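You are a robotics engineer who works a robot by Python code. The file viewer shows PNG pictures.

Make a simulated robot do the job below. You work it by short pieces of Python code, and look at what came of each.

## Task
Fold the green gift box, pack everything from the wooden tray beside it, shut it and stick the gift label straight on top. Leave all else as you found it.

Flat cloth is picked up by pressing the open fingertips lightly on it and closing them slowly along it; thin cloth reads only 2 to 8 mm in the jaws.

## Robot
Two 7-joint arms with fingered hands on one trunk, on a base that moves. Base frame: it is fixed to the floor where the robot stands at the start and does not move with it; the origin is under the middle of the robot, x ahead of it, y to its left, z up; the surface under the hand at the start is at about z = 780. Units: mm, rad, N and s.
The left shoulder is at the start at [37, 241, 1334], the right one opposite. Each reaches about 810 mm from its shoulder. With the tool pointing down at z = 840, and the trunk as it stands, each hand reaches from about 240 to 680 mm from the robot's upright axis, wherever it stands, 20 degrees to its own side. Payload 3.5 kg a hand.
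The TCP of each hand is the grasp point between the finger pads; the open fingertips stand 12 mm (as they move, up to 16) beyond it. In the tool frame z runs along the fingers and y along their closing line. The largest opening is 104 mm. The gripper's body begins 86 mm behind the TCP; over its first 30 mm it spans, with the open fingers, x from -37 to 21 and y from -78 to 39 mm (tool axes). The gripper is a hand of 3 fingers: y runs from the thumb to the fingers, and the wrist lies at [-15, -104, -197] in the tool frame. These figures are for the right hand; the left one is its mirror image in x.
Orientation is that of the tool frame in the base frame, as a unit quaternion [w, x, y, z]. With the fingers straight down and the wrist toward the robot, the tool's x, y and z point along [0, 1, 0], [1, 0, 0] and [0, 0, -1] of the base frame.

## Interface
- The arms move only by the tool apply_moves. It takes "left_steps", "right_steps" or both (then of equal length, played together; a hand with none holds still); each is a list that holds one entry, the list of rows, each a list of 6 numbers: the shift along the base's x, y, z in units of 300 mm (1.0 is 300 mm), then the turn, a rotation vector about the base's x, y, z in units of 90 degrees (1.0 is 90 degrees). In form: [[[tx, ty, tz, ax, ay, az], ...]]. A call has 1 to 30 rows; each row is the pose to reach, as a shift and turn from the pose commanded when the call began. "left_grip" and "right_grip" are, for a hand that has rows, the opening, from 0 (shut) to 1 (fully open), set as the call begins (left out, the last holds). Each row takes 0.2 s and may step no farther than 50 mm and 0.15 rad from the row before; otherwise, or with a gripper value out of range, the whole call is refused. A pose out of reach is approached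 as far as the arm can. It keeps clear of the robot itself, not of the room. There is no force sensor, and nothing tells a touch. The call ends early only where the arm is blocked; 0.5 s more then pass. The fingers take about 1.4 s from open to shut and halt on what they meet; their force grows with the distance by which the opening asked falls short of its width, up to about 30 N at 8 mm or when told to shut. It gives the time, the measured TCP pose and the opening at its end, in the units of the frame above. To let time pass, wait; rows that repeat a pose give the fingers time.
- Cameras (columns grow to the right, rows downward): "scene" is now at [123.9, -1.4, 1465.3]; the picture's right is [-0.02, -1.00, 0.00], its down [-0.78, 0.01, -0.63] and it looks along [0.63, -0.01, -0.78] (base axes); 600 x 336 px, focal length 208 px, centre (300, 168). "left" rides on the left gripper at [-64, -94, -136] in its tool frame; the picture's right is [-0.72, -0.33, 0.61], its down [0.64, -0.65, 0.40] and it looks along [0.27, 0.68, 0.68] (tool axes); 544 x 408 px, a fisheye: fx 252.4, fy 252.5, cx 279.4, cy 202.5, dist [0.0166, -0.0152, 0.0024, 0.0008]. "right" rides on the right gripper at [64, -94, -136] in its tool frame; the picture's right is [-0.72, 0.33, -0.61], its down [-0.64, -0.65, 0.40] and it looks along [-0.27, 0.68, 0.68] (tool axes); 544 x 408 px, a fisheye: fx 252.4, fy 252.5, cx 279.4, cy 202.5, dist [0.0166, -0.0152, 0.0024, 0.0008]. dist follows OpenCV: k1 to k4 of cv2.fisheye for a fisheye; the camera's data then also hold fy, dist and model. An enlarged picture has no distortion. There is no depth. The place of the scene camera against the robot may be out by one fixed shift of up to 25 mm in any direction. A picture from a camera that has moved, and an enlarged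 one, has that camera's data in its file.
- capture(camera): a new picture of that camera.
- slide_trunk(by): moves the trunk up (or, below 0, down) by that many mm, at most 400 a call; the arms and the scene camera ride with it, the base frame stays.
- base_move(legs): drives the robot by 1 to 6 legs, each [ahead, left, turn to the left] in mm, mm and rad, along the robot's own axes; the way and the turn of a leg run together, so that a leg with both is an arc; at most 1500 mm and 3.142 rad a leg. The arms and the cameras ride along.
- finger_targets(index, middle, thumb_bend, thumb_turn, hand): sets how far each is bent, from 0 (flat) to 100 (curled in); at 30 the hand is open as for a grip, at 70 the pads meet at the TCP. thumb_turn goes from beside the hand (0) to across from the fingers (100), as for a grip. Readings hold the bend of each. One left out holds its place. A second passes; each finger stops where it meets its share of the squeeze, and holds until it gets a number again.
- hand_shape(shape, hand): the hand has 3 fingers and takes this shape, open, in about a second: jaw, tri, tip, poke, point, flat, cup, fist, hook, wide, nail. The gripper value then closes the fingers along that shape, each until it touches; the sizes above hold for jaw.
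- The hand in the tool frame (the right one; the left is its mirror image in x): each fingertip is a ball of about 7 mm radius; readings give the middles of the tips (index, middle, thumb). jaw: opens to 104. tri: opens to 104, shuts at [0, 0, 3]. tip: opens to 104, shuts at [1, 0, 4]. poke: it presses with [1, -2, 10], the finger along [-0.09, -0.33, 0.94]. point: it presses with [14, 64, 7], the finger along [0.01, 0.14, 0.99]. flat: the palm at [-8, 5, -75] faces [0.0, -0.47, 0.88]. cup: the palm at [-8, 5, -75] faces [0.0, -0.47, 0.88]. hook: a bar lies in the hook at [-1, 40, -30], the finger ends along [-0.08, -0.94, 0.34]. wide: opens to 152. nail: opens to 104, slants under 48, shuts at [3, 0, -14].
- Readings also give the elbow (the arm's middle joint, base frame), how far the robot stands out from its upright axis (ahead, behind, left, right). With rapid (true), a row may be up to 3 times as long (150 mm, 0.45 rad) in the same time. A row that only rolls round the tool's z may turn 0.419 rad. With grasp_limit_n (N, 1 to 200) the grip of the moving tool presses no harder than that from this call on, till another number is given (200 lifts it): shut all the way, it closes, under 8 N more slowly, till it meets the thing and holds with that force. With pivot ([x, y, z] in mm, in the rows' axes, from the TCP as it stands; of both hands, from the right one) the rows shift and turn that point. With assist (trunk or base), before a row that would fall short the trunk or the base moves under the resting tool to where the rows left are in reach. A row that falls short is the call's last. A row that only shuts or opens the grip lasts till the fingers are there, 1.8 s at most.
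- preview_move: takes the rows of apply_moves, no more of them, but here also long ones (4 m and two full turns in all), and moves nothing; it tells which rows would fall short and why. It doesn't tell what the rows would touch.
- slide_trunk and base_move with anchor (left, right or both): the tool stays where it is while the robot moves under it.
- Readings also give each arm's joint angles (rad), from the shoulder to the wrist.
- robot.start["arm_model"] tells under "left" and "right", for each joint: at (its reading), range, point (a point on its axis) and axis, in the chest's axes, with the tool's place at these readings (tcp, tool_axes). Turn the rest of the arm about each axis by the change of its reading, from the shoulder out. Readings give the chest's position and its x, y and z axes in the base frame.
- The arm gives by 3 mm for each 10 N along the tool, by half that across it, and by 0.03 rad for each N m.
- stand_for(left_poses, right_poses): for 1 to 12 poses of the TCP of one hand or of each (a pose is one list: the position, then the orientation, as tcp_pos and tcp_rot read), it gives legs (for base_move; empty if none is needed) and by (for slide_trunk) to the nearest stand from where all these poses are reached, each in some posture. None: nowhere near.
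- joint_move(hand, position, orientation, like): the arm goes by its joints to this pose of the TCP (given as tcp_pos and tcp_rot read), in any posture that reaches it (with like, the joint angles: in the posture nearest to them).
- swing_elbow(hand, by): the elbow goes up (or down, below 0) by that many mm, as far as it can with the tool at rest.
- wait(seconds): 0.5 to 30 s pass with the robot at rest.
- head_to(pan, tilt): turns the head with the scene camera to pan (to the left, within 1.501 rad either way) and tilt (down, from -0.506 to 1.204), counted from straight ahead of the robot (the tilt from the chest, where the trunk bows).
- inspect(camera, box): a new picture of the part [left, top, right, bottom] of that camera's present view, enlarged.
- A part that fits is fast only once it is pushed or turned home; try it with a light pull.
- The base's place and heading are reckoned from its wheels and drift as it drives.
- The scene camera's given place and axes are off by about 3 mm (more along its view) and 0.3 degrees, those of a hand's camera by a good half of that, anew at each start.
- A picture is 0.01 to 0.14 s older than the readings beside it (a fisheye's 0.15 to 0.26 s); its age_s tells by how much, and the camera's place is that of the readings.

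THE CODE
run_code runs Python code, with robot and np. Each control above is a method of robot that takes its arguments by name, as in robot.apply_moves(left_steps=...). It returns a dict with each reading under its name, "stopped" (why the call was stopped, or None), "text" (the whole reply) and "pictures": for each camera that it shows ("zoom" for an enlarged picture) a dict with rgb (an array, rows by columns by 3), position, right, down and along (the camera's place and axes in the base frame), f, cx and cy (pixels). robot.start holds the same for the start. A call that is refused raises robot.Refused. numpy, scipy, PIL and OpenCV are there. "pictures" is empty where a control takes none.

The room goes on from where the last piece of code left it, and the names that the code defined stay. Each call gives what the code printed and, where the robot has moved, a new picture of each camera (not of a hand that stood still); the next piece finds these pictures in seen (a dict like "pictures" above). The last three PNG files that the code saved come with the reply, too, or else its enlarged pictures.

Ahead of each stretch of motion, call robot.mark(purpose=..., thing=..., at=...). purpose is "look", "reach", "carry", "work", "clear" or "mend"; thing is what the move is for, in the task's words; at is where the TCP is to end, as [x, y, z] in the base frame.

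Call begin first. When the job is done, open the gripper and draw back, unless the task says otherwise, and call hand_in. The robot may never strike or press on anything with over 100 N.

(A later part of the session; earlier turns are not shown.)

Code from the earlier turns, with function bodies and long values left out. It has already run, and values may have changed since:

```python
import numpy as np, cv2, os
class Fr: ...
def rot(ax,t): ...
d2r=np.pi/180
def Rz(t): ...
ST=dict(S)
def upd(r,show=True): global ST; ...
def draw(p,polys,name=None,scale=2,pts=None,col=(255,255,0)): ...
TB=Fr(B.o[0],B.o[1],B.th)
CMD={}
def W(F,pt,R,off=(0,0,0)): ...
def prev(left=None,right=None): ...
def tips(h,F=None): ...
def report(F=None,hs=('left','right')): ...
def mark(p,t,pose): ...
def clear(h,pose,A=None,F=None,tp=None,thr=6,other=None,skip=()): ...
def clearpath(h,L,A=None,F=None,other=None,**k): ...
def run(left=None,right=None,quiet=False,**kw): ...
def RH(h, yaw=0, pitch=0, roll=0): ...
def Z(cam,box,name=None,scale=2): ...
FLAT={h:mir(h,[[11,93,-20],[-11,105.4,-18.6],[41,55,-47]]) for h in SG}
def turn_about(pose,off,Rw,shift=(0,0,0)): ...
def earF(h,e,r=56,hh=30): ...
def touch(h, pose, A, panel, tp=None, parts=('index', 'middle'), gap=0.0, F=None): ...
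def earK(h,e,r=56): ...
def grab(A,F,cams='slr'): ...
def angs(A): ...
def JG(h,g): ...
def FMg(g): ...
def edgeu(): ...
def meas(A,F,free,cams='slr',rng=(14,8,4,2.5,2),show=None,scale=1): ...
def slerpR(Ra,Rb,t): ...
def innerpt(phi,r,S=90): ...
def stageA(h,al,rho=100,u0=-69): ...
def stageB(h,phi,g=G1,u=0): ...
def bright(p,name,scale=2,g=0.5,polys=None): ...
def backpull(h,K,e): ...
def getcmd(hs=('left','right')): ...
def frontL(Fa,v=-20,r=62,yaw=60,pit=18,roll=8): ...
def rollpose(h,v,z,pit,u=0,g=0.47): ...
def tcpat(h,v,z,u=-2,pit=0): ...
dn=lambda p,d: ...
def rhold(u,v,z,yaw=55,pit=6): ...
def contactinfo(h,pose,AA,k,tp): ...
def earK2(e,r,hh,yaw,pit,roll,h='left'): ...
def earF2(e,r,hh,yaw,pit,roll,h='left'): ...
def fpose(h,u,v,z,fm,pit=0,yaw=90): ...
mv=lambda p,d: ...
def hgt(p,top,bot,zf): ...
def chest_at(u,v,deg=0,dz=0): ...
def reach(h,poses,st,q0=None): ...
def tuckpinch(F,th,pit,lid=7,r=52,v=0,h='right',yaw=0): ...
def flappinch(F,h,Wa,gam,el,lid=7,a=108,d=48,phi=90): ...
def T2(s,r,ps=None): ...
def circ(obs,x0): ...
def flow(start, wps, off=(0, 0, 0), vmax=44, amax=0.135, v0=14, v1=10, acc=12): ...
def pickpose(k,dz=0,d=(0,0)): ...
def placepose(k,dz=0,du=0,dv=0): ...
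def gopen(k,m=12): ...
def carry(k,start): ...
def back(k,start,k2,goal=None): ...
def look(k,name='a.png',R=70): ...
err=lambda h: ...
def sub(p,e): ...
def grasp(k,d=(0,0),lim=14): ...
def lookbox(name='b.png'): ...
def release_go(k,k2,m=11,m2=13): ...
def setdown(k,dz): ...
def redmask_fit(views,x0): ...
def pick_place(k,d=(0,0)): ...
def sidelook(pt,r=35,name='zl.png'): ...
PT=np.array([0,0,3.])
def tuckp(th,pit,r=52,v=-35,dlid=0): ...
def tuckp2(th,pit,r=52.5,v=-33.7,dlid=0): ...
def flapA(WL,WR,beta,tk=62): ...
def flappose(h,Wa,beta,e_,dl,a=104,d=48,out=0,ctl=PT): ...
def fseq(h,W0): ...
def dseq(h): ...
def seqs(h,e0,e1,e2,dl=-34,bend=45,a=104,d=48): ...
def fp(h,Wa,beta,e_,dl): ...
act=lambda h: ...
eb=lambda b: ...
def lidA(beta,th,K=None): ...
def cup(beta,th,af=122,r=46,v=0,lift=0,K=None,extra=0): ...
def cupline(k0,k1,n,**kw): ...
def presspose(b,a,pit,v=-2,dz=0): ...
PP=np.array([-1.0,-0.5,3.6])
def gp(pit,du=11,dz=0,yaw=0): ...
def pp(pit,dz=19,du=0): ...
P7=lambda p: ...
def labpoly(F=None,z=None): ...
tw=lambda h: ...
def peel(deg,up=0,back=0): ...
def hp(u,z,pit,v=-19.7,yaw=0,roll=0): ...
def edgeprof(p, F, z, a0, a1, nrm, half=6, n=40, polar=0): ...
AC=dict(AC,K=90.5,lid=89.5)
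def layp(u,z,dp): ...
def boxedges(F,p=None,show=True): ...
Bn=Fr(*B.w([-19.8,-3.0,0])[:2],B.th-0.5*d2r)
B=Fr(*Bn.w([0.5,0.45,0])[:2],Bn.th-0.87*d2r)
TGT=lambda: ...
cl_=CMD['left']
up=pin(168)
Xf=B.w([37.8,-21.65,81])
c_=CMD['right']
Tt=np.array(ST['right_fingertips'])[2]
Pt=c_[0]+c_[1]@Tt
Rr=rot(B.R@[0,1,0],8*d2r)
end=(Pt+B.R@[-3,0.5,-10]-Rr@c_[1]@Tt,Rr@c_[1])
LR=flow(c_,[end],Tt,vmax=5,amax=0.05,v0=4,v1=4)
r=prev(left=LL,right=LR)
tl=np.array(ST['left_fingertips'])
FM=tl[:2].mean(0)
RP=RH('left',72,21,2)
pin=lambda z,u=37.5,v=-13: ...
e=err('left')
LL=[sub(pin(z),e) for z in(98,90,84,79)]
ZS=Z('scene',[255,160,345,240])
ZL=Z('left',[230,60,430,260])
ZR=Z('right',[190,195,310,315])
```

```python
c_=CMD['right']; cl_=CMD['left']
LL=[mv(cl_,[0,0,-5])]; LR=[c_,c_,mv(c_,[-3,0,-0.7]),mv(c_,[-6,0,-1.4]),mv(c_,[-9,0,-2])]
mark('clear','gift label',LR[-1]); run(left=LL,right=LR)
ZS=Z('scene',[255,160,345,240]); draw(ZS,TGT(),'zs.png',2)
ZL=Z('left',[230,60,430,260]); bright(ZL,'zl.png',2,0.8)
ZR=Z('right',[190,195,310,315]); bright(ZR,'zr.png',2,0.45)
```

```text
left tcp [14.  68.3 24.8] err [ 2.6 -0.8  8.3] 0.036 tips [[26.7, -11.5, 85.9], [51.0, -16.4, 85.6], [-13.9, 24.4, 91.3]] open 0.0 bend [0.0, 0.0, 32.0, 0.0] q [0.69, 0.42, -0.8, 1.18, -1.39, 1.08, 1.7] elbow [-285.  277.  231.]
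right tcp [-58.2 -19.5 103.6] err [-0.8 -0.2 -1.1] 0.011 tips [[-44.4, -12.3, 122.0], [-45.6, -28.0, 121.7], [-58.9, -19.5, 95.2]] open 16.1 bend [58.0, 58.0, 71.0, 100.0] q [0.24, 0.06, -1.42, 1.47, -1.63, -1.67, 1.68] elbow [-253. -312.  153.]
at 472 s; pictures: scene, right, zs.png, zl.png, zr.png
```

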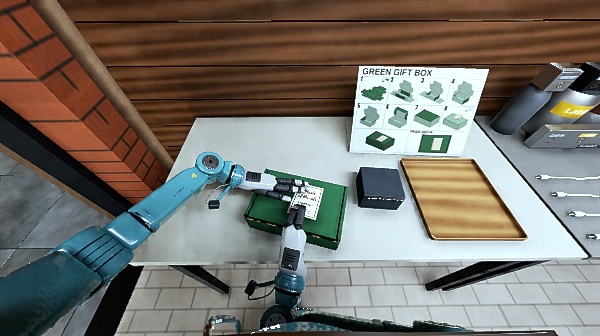

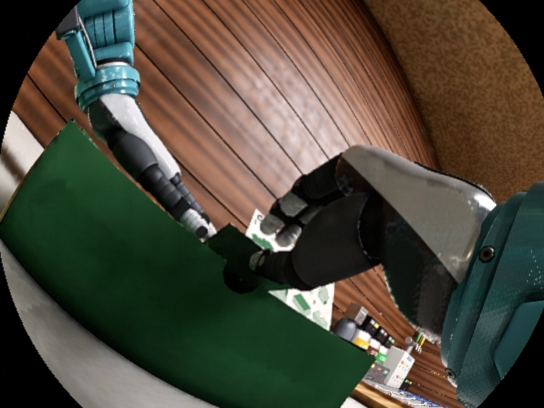

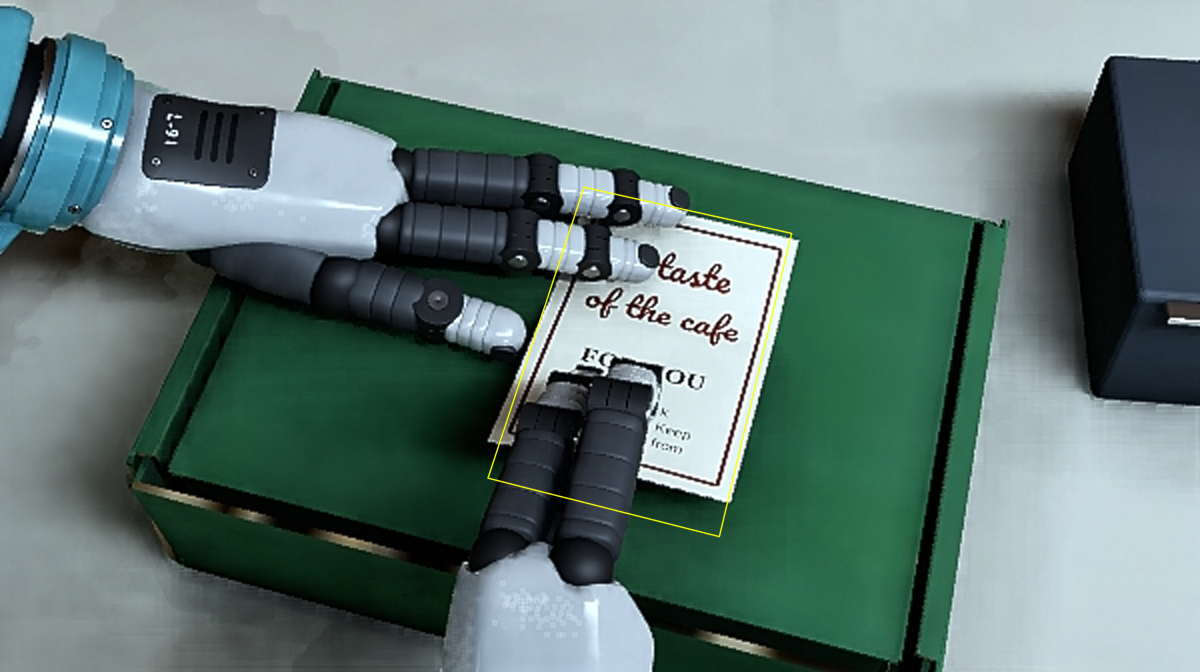

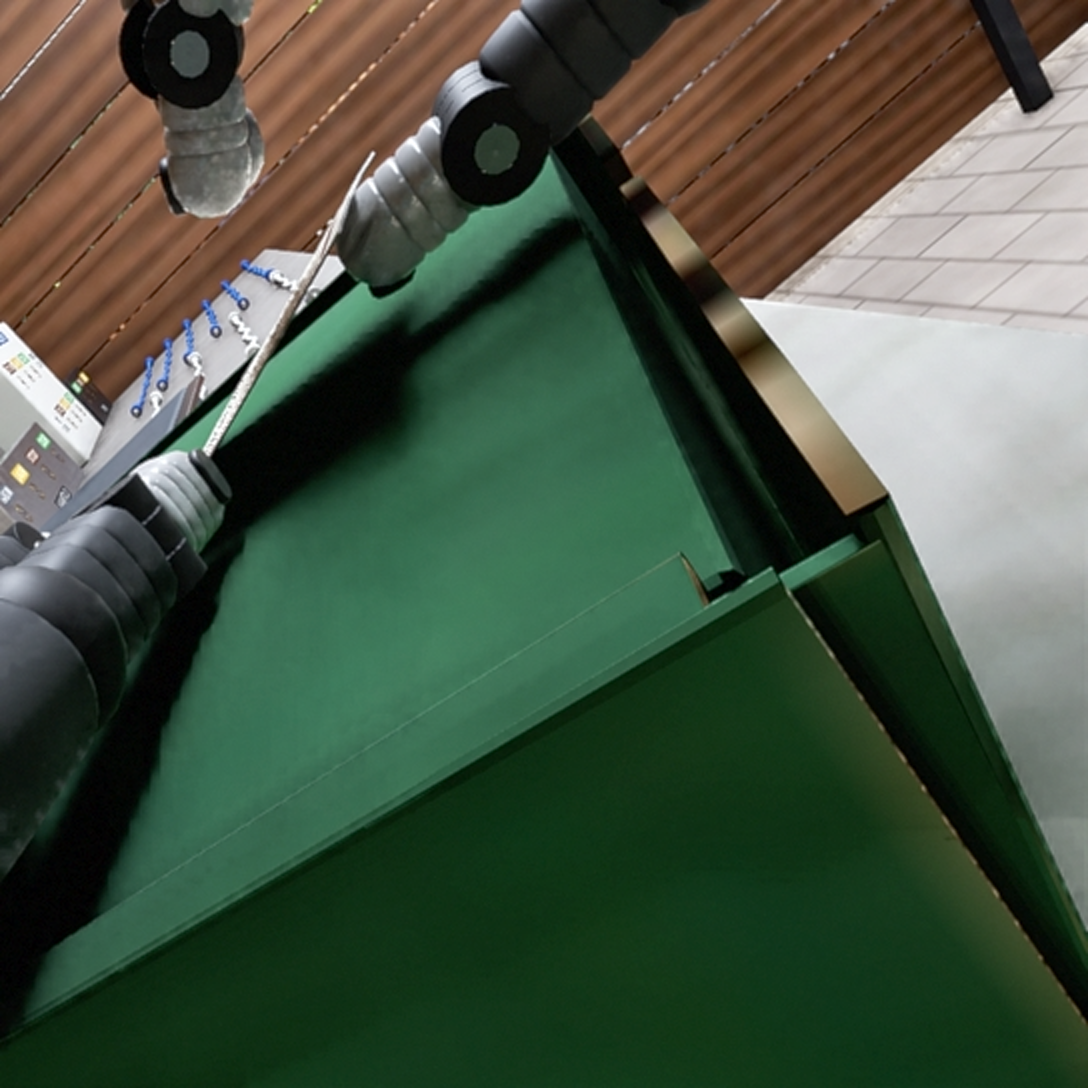

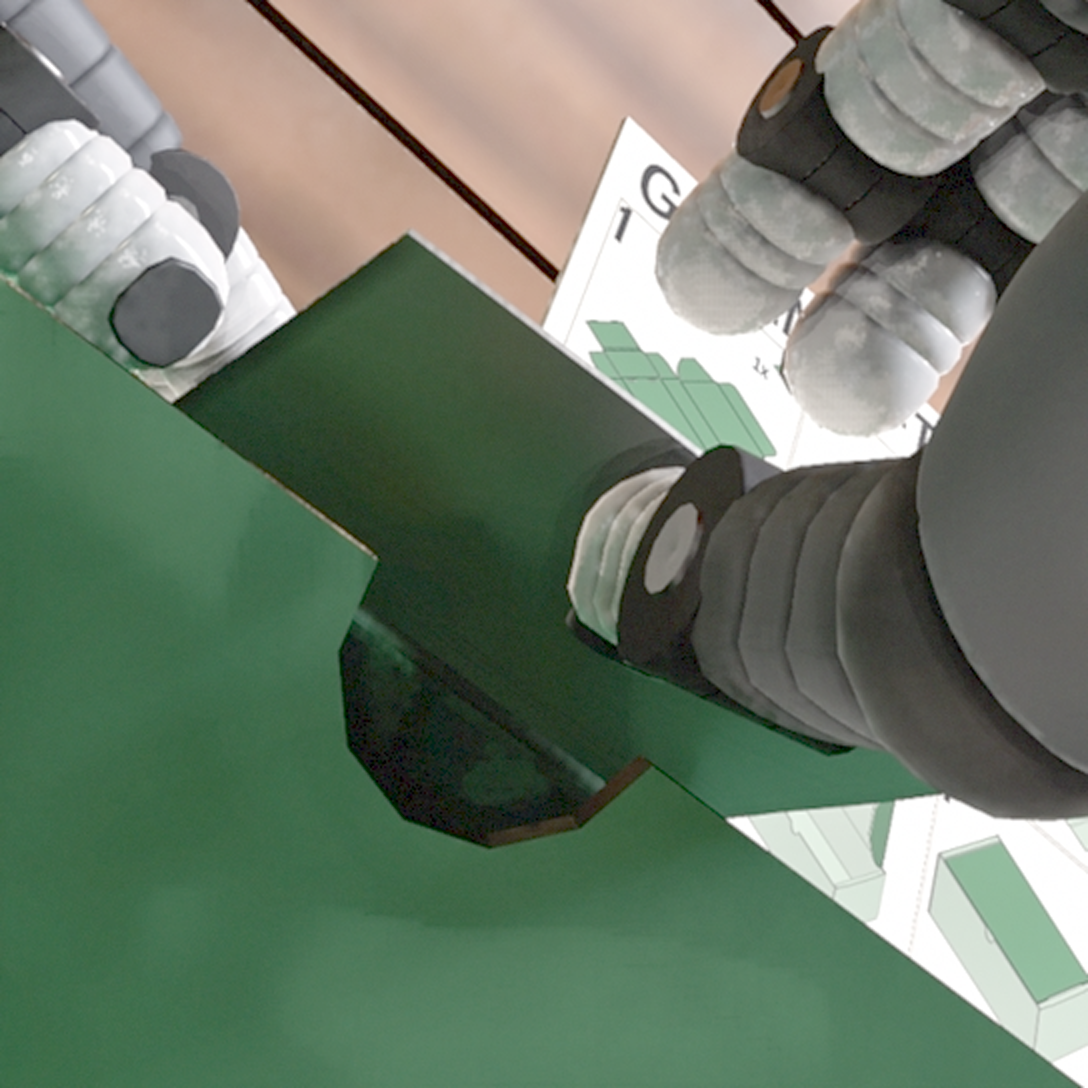

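```python
c_=CMD['right']; LR=[mv(c_,[-3.3,0,0.3]),mv(c_,[-6.6,0,0.6]),mv(c_,[-10,0,1])]
mark('clear','gift label',LR[-1]); run(right=LR); report(hs=['left'])
ZS=Z('scene',[255,160,345,240]); draw(ZS,TGT(),'zs.png',2)
ZL=Z('left',[230,60,430,260]); bright(ZL,'zl.png',2,0.8)
ZR=Z('right',[190,195,310,315]); bright(ZR,'zr.png',2,0.45)
```

```text
right tcp [-66.2 -18.3 106.1] err [1.2 1.  0.4] 0.011 tips [[-53.8, -11.1, 127.1], [-52.0, -28.7, 126.6], [-66.9, -18.1, 100.2]] open 16.9 bend [56.0, 56.0, 71.0, 100.0] q [0.23, 0.05, -1.44, 1.48, -1.65, -1.68, 1.66] elbow [-259. -311.  155.]
left tcp [15.1 68.1 26.7] err [ 3.6 -1.1 10.2] 0.043 tips [[28.2, -10.1, 87.3], [53.1, -14.7, 87.6], [-13.3, 24.4, 93.1]] open 96.3 bend [1.0, 0.0, 32.0, 0.0] q [0.69, 0.42, -0.8, 1.18, -1.38, 1.08, 1.7] elbow [-285.  277.  231.]
at 474 s; pictures: scene, right, left, zs.png, zl.png, zr.png
```

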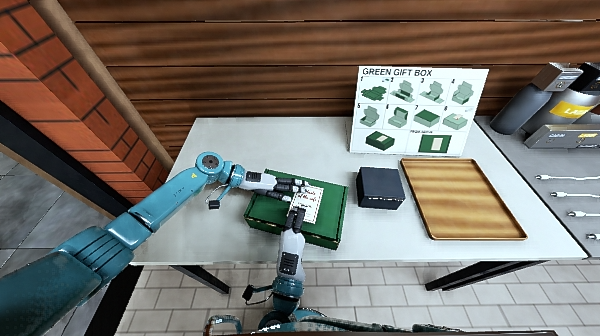

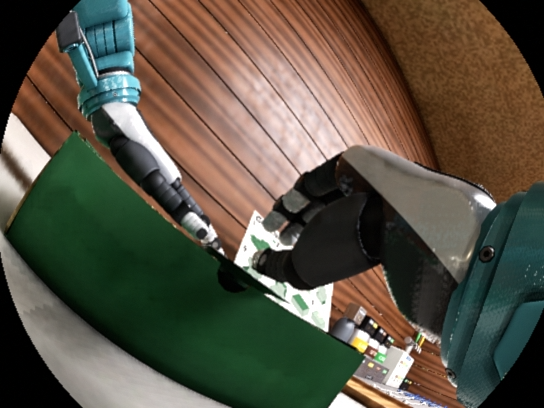

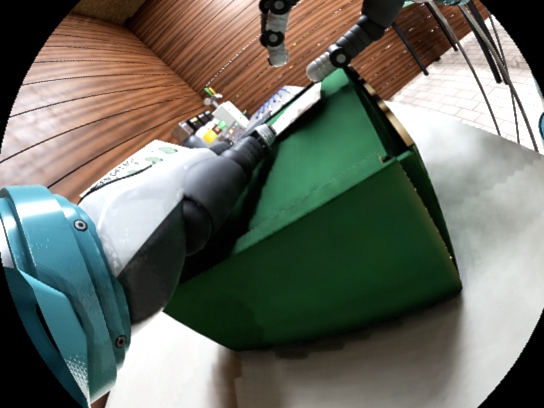

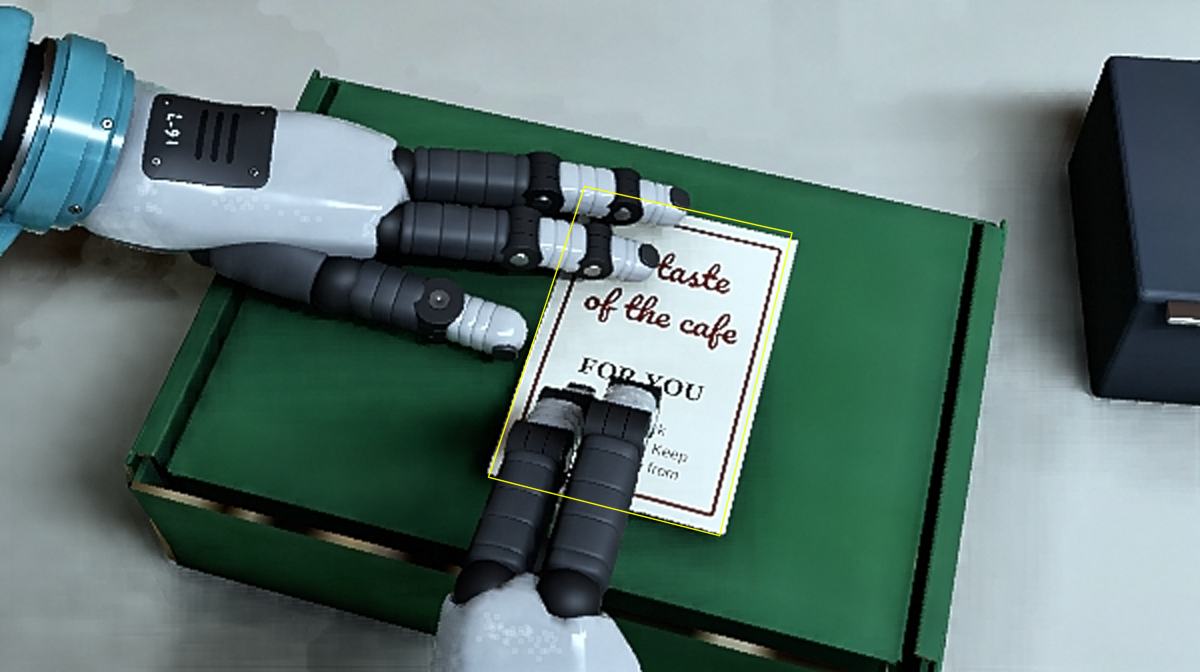

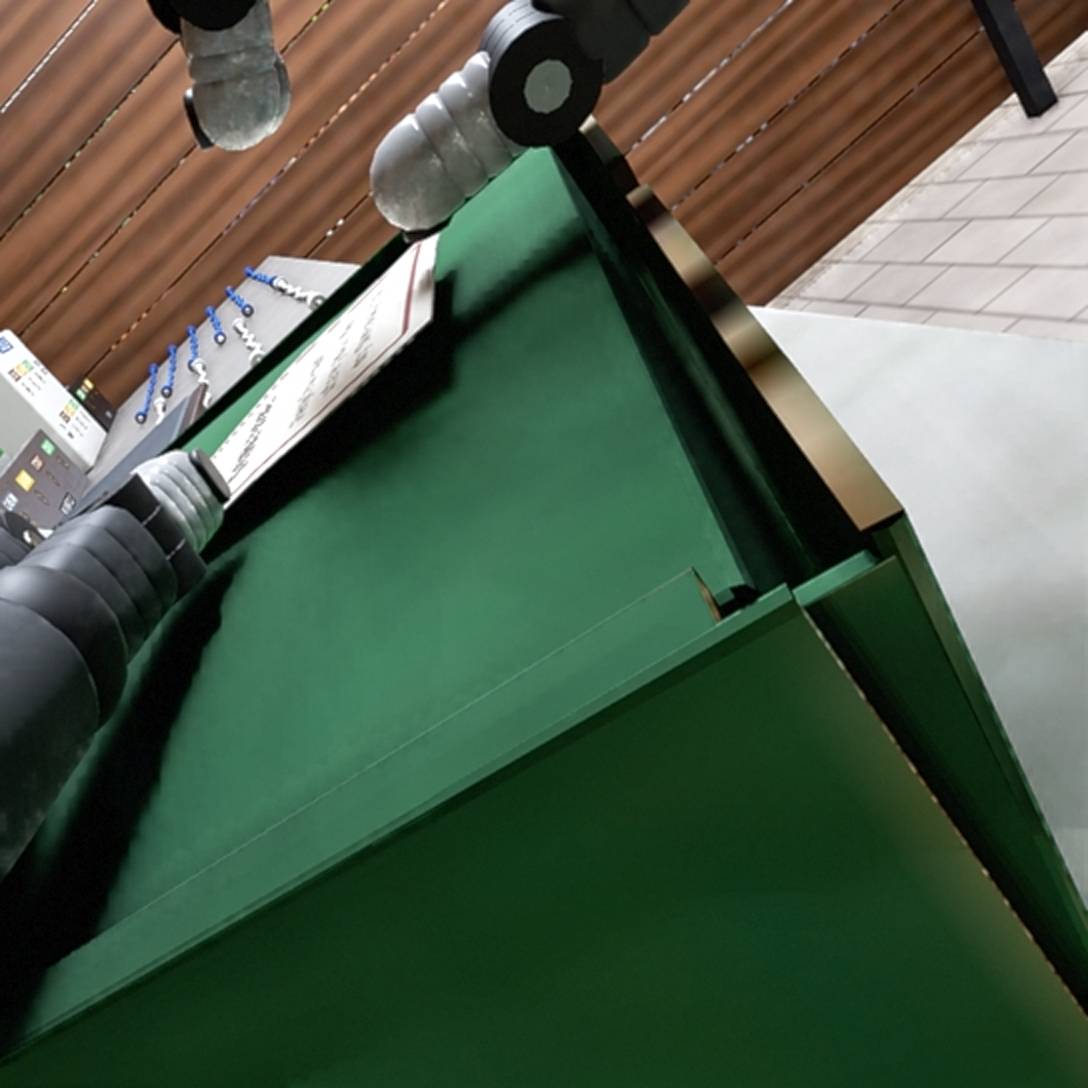

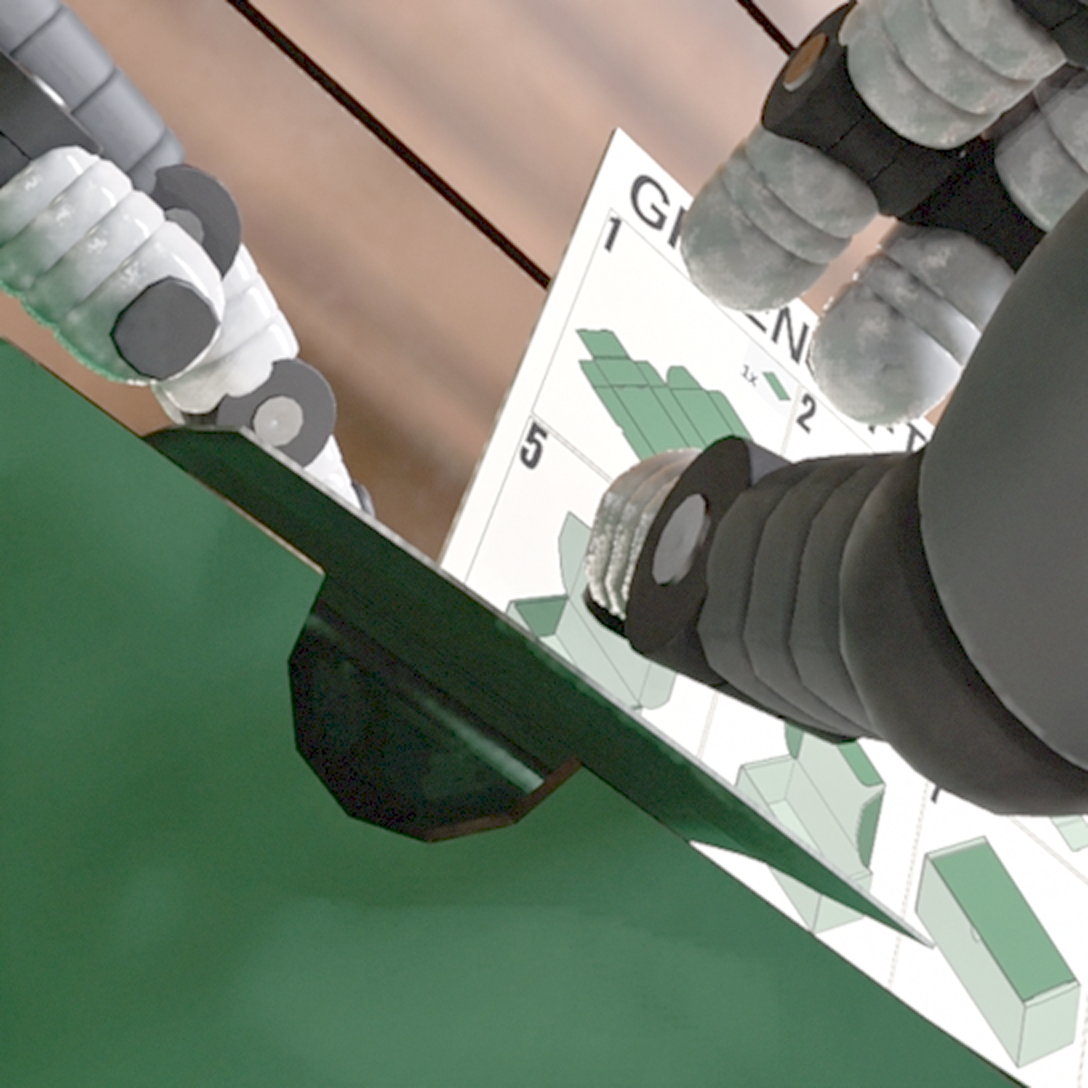

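```python
c_=CMD['right']; cl_=CMD['left']; e=B.R@np.array([2.4,-0.7,1.0])
rest=W(TB,[-190,-330,215],RH('right',5,55,0),PT)
LR=flow(c_,[(c_[0]+B.R@[-22,-6,34],c_[1],20),rest],PT,vmax=36,v0=14,v1=10)
RP=RH('left',72,20,2.5); pin=lambda z,u,v=-19:sub(W(B,[u,v,z],RP,FM),e)
LL=[pin(88,37.5,-13),pin(97,34,-14),pin(100,16,-17),pin(97,0,-19),pin(89,-2,-19),pin(82,-2,-19),pin(76,-2,-19),pin(76,-2,-19)]
print(len(LR),[round(np.linalg.norm(LL[0][0]-cl_[0]),1)])
clearpath('left',LL[:5],AC,B,tp=tl,thr=8,other=[(p,np.array(ST['right_fingertips'])) for p in LR],skip=('lid',)); clearpath('right',LR,AC,B,thr=14)
r=prev(left=LL,right=LR)
if 'every row is in reach' in r['text']:
    mark('work','gift label',LL[-1]); run(left=LL,right=LR)
    ZS=Z('scene',[255,160,345,240]); draw(ZS,TGT(),'zs.png',2)
    ZL=Z('left',[230,60,430,260]); bright(ZL,'zl.png',2,0.8)
```

```text
8 [np.float64(16.0)]
left clearance {}
right clearance {}
8 rows; right hand would fall short: row 2, 3, 4, 5, 6, 7, 8 (row 2: the arm would meet the robot's body; short by 10.0 mm and 0.017 rad; the last pose is in reach with the trunk moved by 50.0 mm; with assist the robot looks for a place from which the rows are in reach)
left fingertips at the last pose, as now bent (base frame): [[594.0, 135.0, 856.0], [614.0, 122.0, 855.0], [568.0, 182.0, 865.0]]
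right fingertips at the last pose, as now bent (base frame): [[499.0, -20.0, 1014.0], [499.0, -37.0, 1014.0], [480.0, -26.0, 990.0]]
at 474 s; pictures: scene
```

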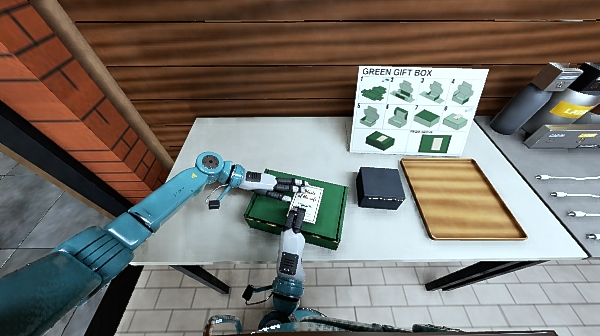

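```python
rest=W(TB,[-135,-350,185],RH('right',12,62,0),PT)
LR=flow(c_,[(c_[0]+B.R@[2,-32,26],c_[1],20),rest],PT,vmax=36,v0=14,v1=10); print(len(LR))
clearpath('left',LL[:5],AC,B,tp=tl,thr=8,other=[(p,np.array(ST['right_fingertips'])) for p in LR],skip=('lid',)); clearpath('right',LR,AC,B,thr=14); clearpath('right',LR[-1:],AC,B,tp=JG('right',1),thr=30)
r=prev(left=LL,right=LR)
if 'every row is in reach' in r['text']:
    mark('work','gift label',LL[-1]); run(left=LL,right=LR)
    ZS=Z('scene',[255,160,345,240]); draw(ZS,TGT(),'zs.png',2)
    ZL=Z('left',[230,60,430,260]); bright(ZL,'zl.png',2,0.8)
```

```text
8
left clearance {}
right clearance {}
right clearance {}
8 rows; every row is in reach
left fingertips at the last pose, as now bent (base frame): [[594.0, 135.0, 856.0], [614.0, 122.0, 855.0], [568.0, 182.0, 865.0]]
right fingertips at the last pose, as now bent (base frame): [[549.0, -44.0, 985.0], [551.0, -61.0, 986.0], [533.0, -52.0, 959.0]]
left tcp [-27.6  65.7  25.4] err [4.2 1.1 5.3] 0.04 tips [[-14.2, -12.7, 86.1], [11.3, -18.0, 85.3], [-54.5, 20.9, 91.7]] open 96.3 bend [0.0, 0.0, 32.0, 0.0] q [0.58, 0.53, -0.79, 1.42, -1.43, 1.03, 1.81] elbow [-329.  299.  220.]
right tcp [   1.2 -212.4  184.8] err [ 2.1  0.  -1.6] 0.009 tips [[10.3, -199.7, 204.9], [19.8, -214.6, 204.3], [0.2, -212.8, 178.9]] open 16.9 bend [56.0, 56.0, 71.0, 100.0] q [0.33, 1.17, -1.41, 2.31, -1.49, -1.23, 2.04] elbow [-186. -579.  312.]
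at 476 s; pictures: scene, right, left, zs.png, zl.png
```

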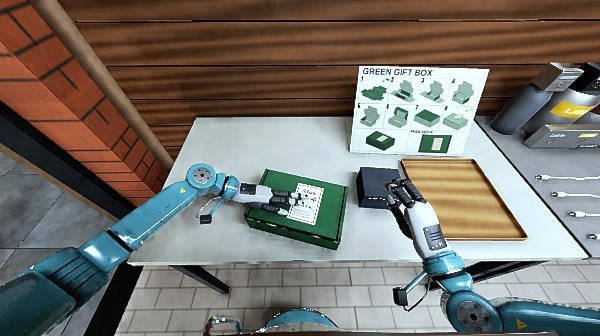

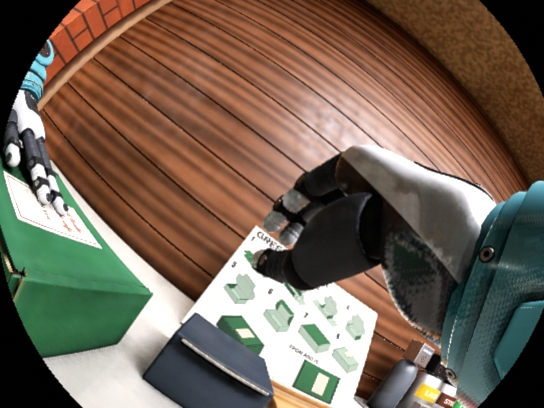

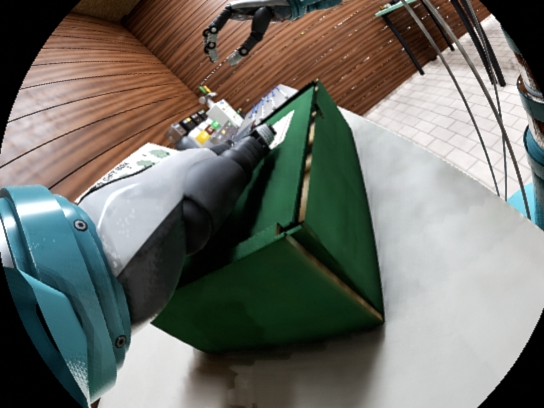

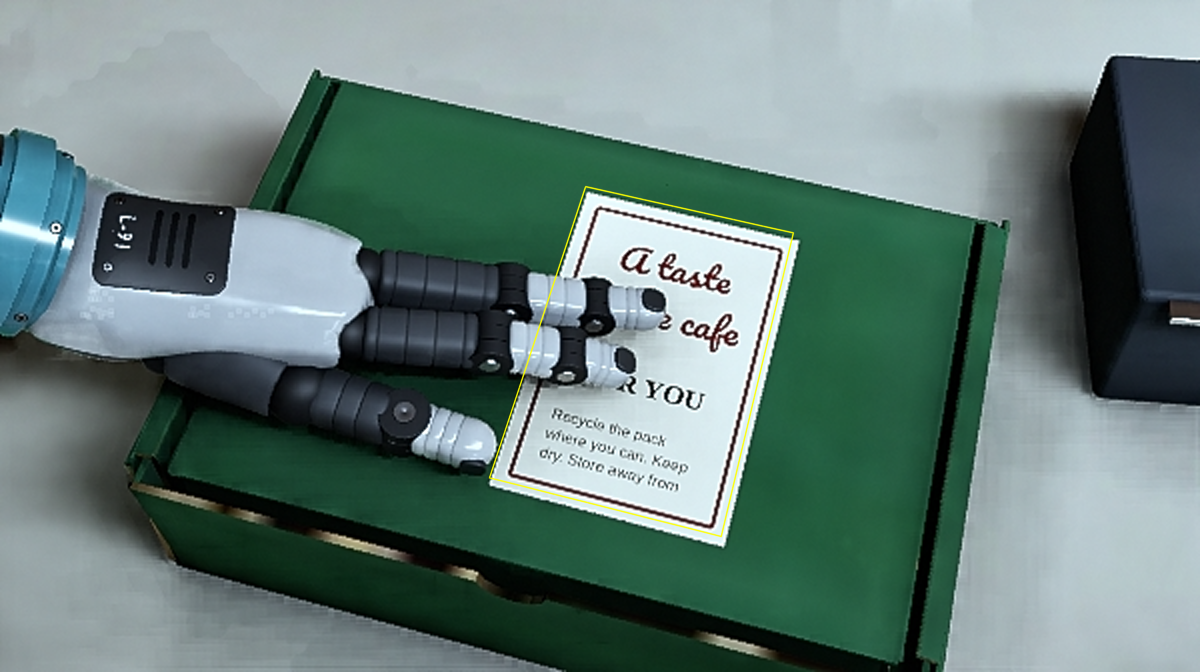

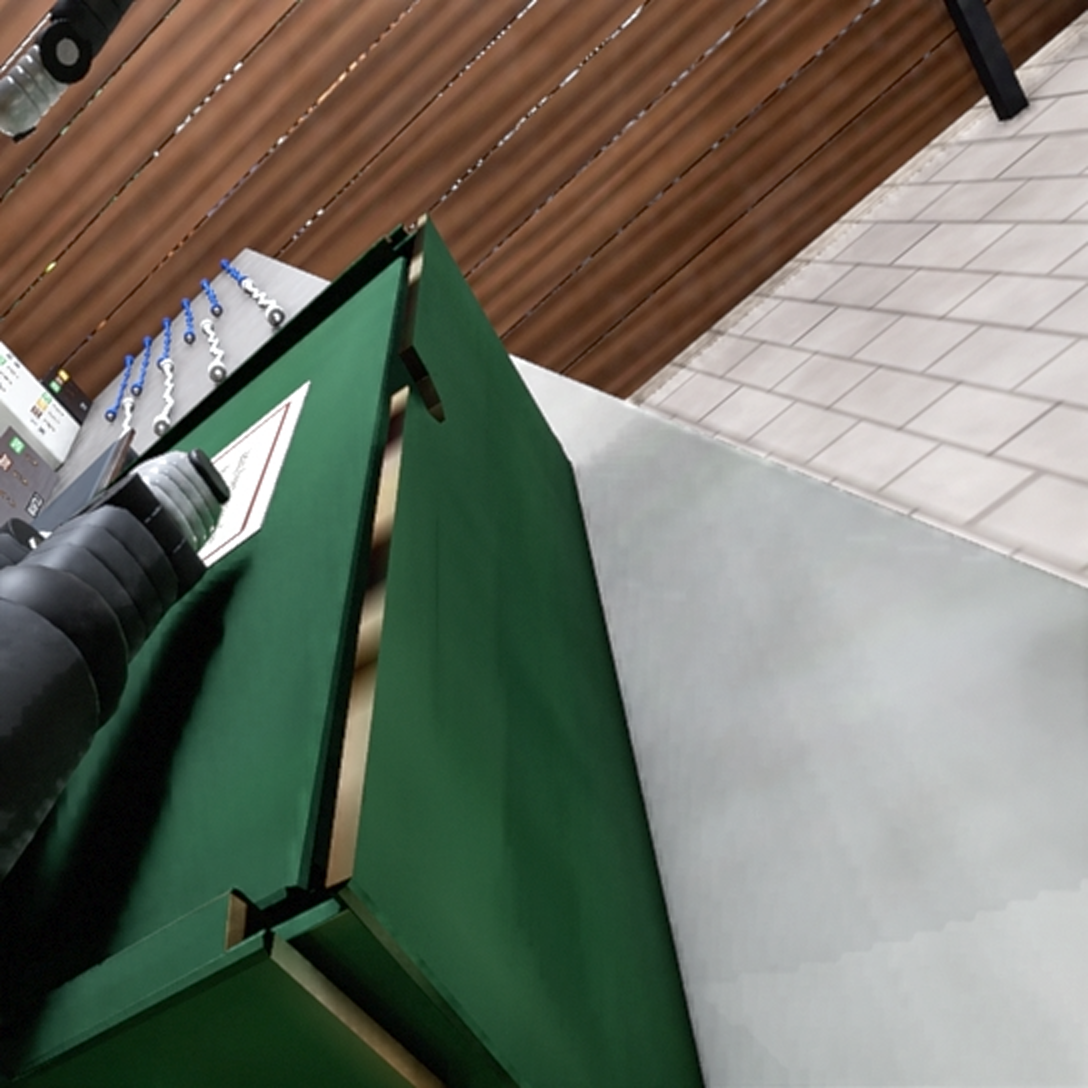

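```python
LL=[pin(86,-2),pin(95,-8),pin(98,-25),pin(94,-40,-21),pin(86,-42,-21),pin(80,-42,-21),pin(74.5,-42,-21),pin(74.5,-42,-21)]
c_=CMD['right']
r=prev(left=LL)
if 'every row is in reach' in r['text']:
    mark('work','gift label',LL[-1]); run(left=LL,right=[c_],right_grip=1.0)
    ZS=Z('scene',[255,160,345,240]); draw(ZS,TGT(),'zs.png',2)
    ZR=Z('right',[0,130,160,290]); bright(ZR,'zr.png',2,0.8)
```

```text
8 rows; every row is in reach
left fingertips at the last pose, as now bent (base frame): [[555.0, 148.0, 856.0], [576.0, 134.0, 855.0], [530.0, 196.0, 864.0]]
left tcp [-68.8  61.7  21.7] err [ 3.  -0.9  3.1] 0.019 tips [[-53.7, -19.8, 83.8], [-28.3, -23.1, 84.5], [-95.0, 15.8, 87.5]] open 0.0 bend [0.0, 0.0, 32.0, 0.0] q [0.48, 0.62, -0.81, 1.6, -1.47, 0.96, 1.88] elbow [-359.  312.  221.]
right tcp [   1.4 -212.6  184.4] err [ 2.3 -0.2 -2. ] 0.008 tips [[25.1, -193.3, 234.4], [33.9, -206.4, 234.8], [-21.3, -224.7, 131.5]] open 101.9 bend [30.0, 30.0, 30.0, 97.0] q [0.33, 1.17, -1.41, 2.31, -1.49, -1.23, 2.03] elbow [-186. -579.  312.]
at 478 s; pictures: scene, right, left, zs.png, zr.png
```

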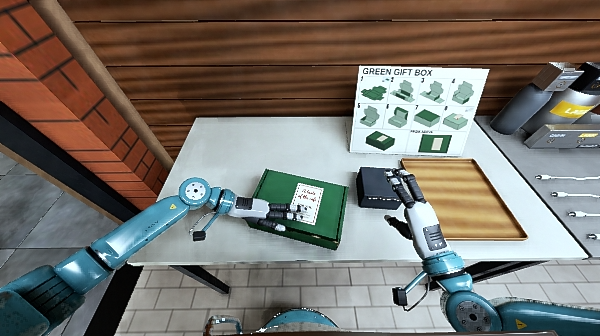

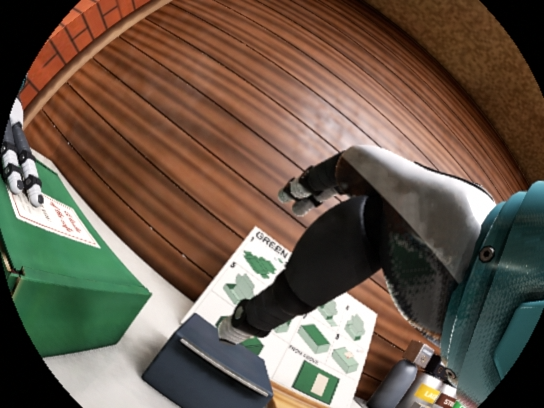

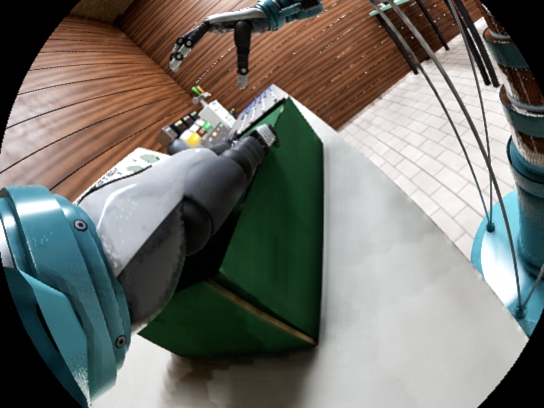

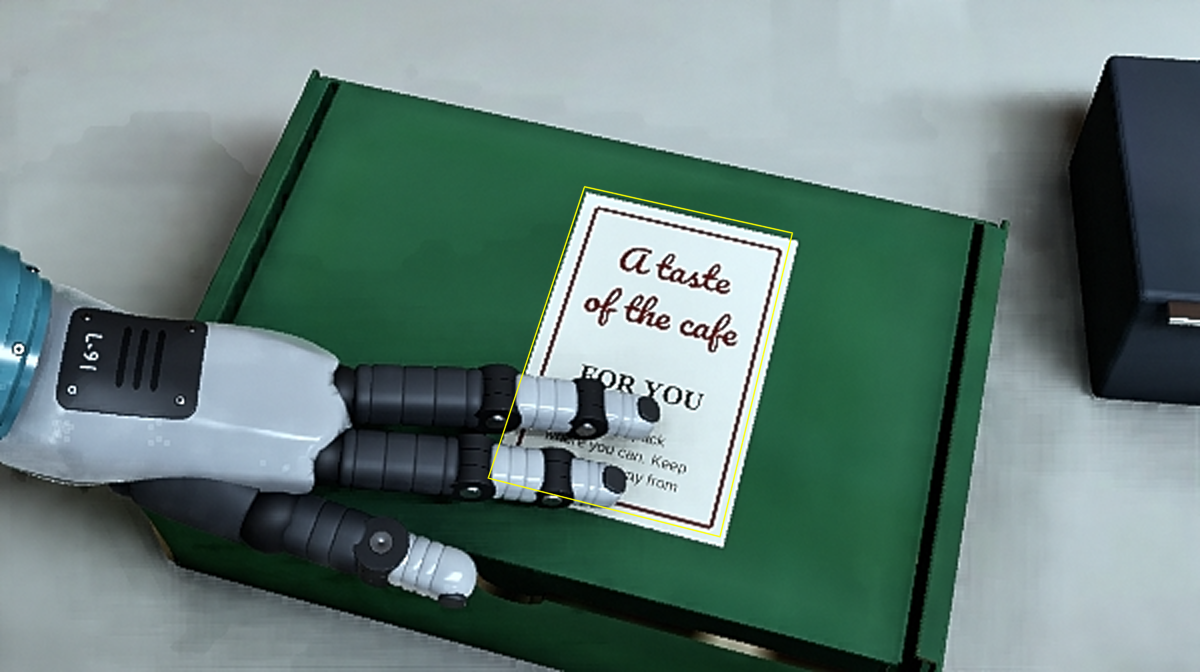

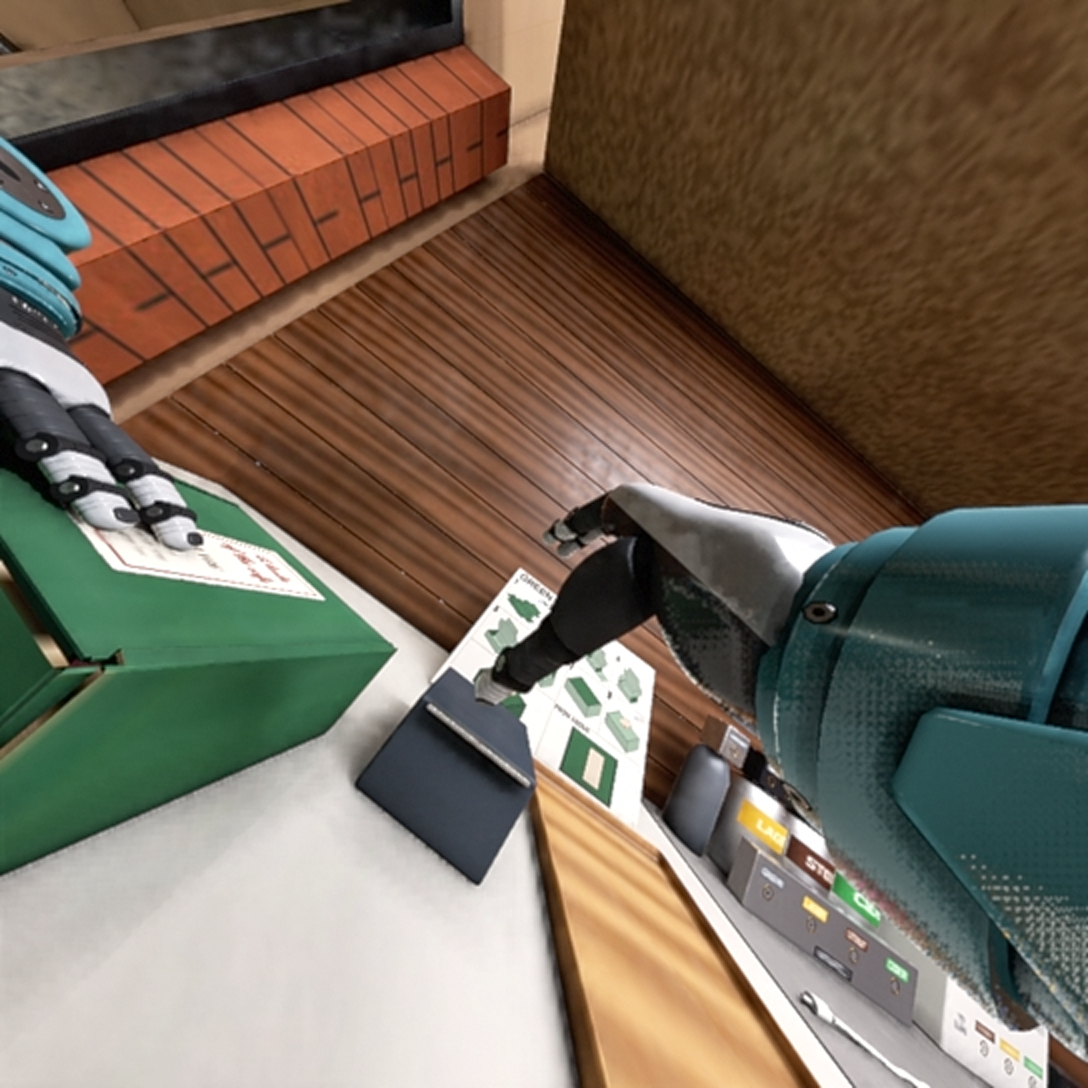

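```python
cl_=CMD['left']; p1=mv(cl_,[0,0,-4]); upL=mv(cl_,[0,0,34]); endL=W(B,[-45,215,200],RH('left',50,30,2),FM)
LL=[p1,p1,p1]+flow(p1,[upL+(16,),endL],FM,vmax=38,v0=12,v1=10)
clearpath('left',LL[5:],AC,B,tp=tl,thr=14); r=prev(left=LL)
if 'every row is in reach' in r['text']:
    mark('work','gift label',p1); run(left=LL[:2]); mark('clear','gift label',endL); run(left=LL[3:])
    ZS=Z('scene',[240,155,355,255]); draw(ZS,None,'zs.png',2)
    ZR=Z('right',[10,160,130,280]); bright(ZR,'zr.png',2,0.8)
```

```text
left clearance {}
13 rows; every row is in reach
left fingertips at the last pose, as now bent (base frame): [[641.0, 362.0, 985.0], [667.0, 358.0, 987.0], [600.0, 397.0, 981.0]]
left tcp [-68.3  59.7  20.1] err [ 3.5 -2.9  5.5] 0.035 tips [[-54.3, -20.2, 81.9], [-28.4, -24.9, 82.5], [-95.1, 14.8, 86.3]] open 96.0 bend [0.0, 0.0, 32.0, 0.0] q [0.48, 0.61, -0.8, 1.58, -1.45, 0.96, 1.86] elbow [-360.  311.  219.]
left tcp [-94.6 273.5 130.5] err [-0.3  0.1 -0.2] 0.006 tips [[-57.3, 212.6, 193.7], [-32.6, 218.0, 200.5], [-108.6, 228.7, 200.7]] open 0.2 bend [1.0, 0.0, 32.0, 0.0] q [0.12, 1.08, -0.24, 1.67, -0.91, 0.96, 1.7] elbow [-471.  386.  309.]
at 482 s; pictures: scene, left, zs.png, zr.png
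```

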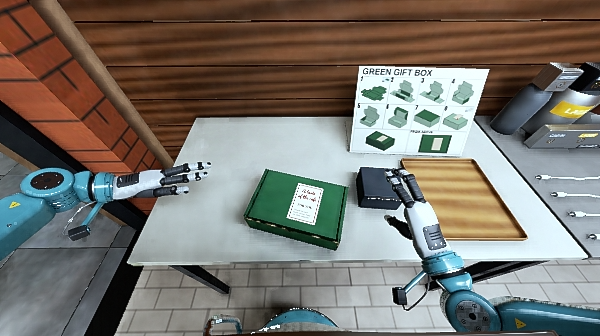

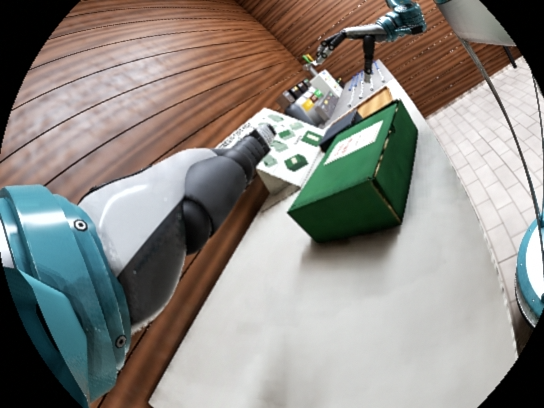

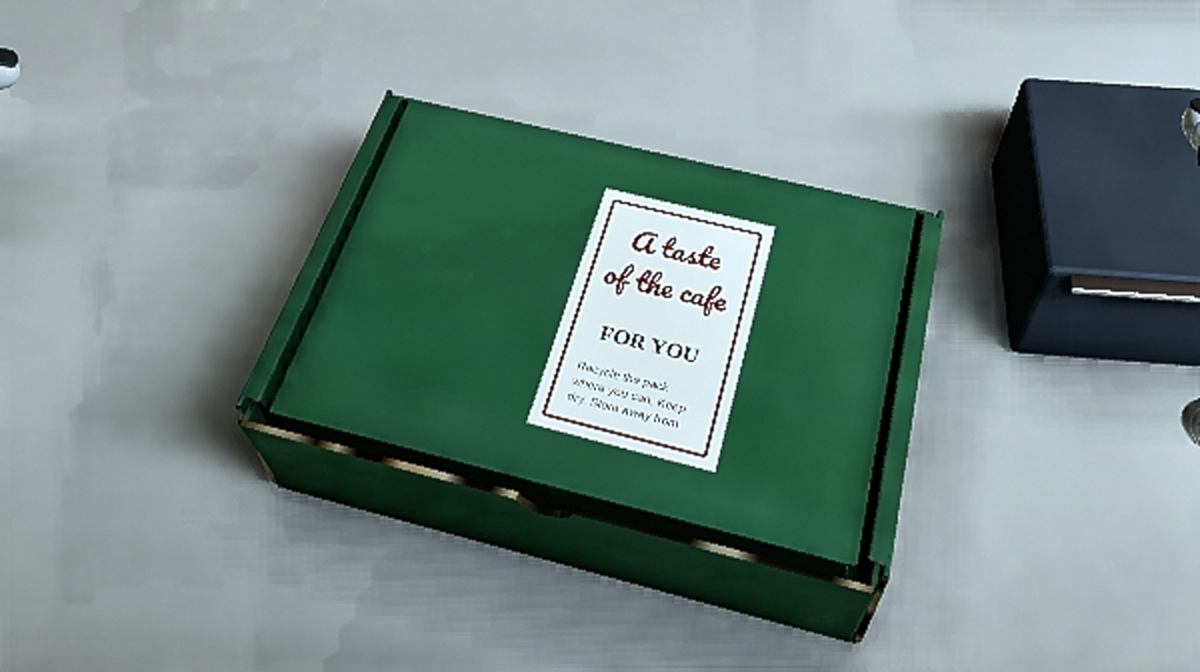

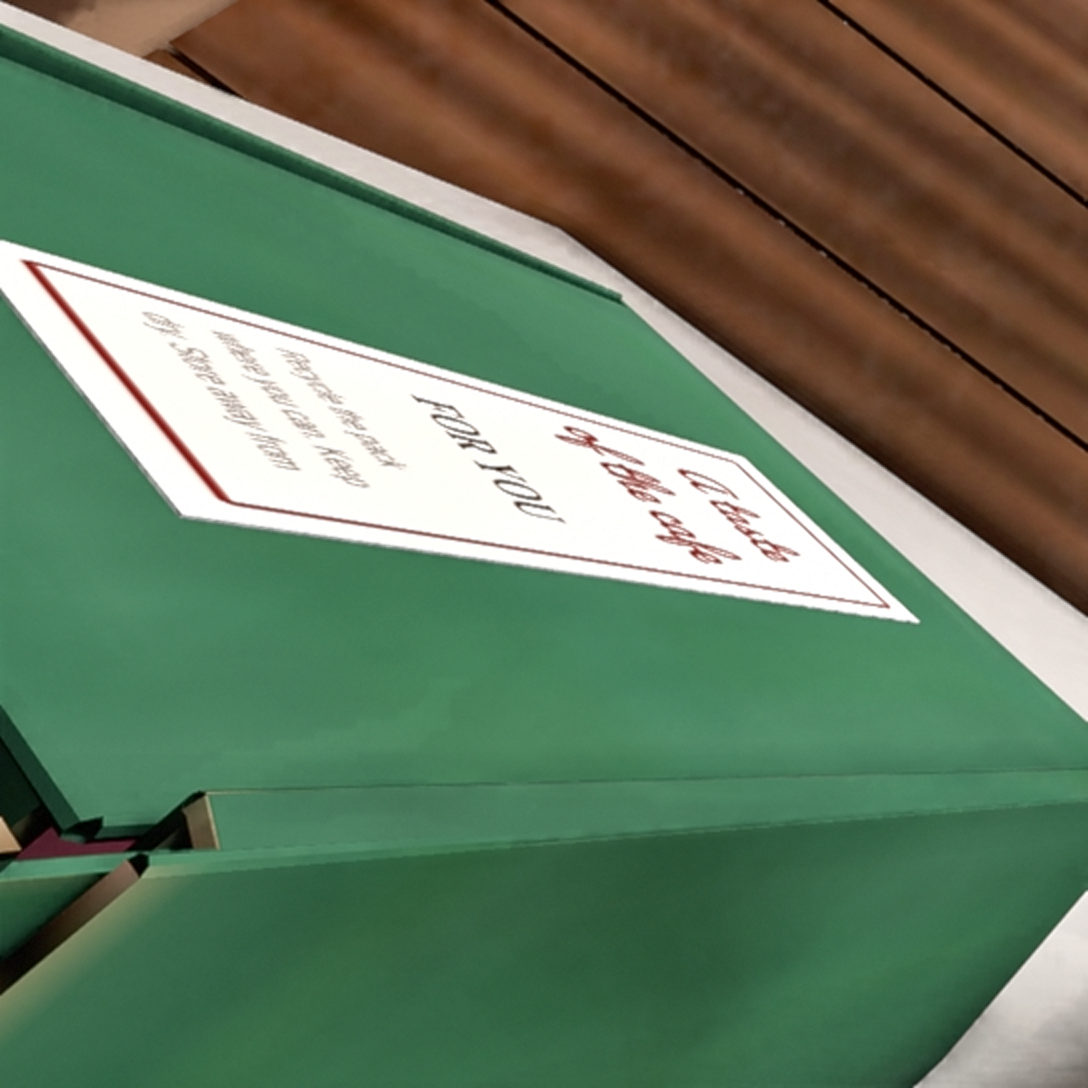

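```python
P=Z('scene',[238,160,358,256]); o=boxedges(B,P)
for nm,a0,a1,nr,ax in(('labL',(-50,16.5),(48,16.5),(0,1),1),('labR',(-50,-58.5),(48,-58.5),(0,-1),1),('labFar',(54.5,-52),(54.5,12),(1,0),0),('labNear',(-60,-52),(-60,12),(-1,0),0)):
    Q=edgeprof(P,B,79,a0,a1,nr,half=3.5,polar=-1); f=np.polyfit(Q[:,1-ax],Q[:,ax],1); print(nm,np.median(Q[:,ax]).round(1),np.degrees(f[0]).round(2),np.std(Q[:,ax]-np.polyval(f,Q[:,1-ax])).round(2))
print('box corners in TB',[TB.l(B.w([u,v,0]))[:2].round().tolist() for u in(-85,82) for v in(-129,129)])
draw(Z('scene',[120,60,545,300]),None,'all.png',2)
bright(Z('left',[280,90,430,250]),'zl.png',2,0.7)
```

```text
backR [-81.   79.5] -0.05 0.2
left [-55. 130.] -0.21 0.15
right [   0.  -129.2] -0.09 0.2
frontL [ 80.  -81.7] 0.13 0.14
frontR [-87.5 -82.2] 0.23 0.15
labL 16.9 -0.19 0.18
labR -59.4 -0.48 0.14
labFar 55.5 0.57 0.17
labNear -60.8 0.42 0.15
box corners in TB [[-195.0, -247.0], [-123.0, 1.0], [-35.0, -294.0], [37.0, -46.0]]
at 482 s; pictures: all.png, zl.png
```

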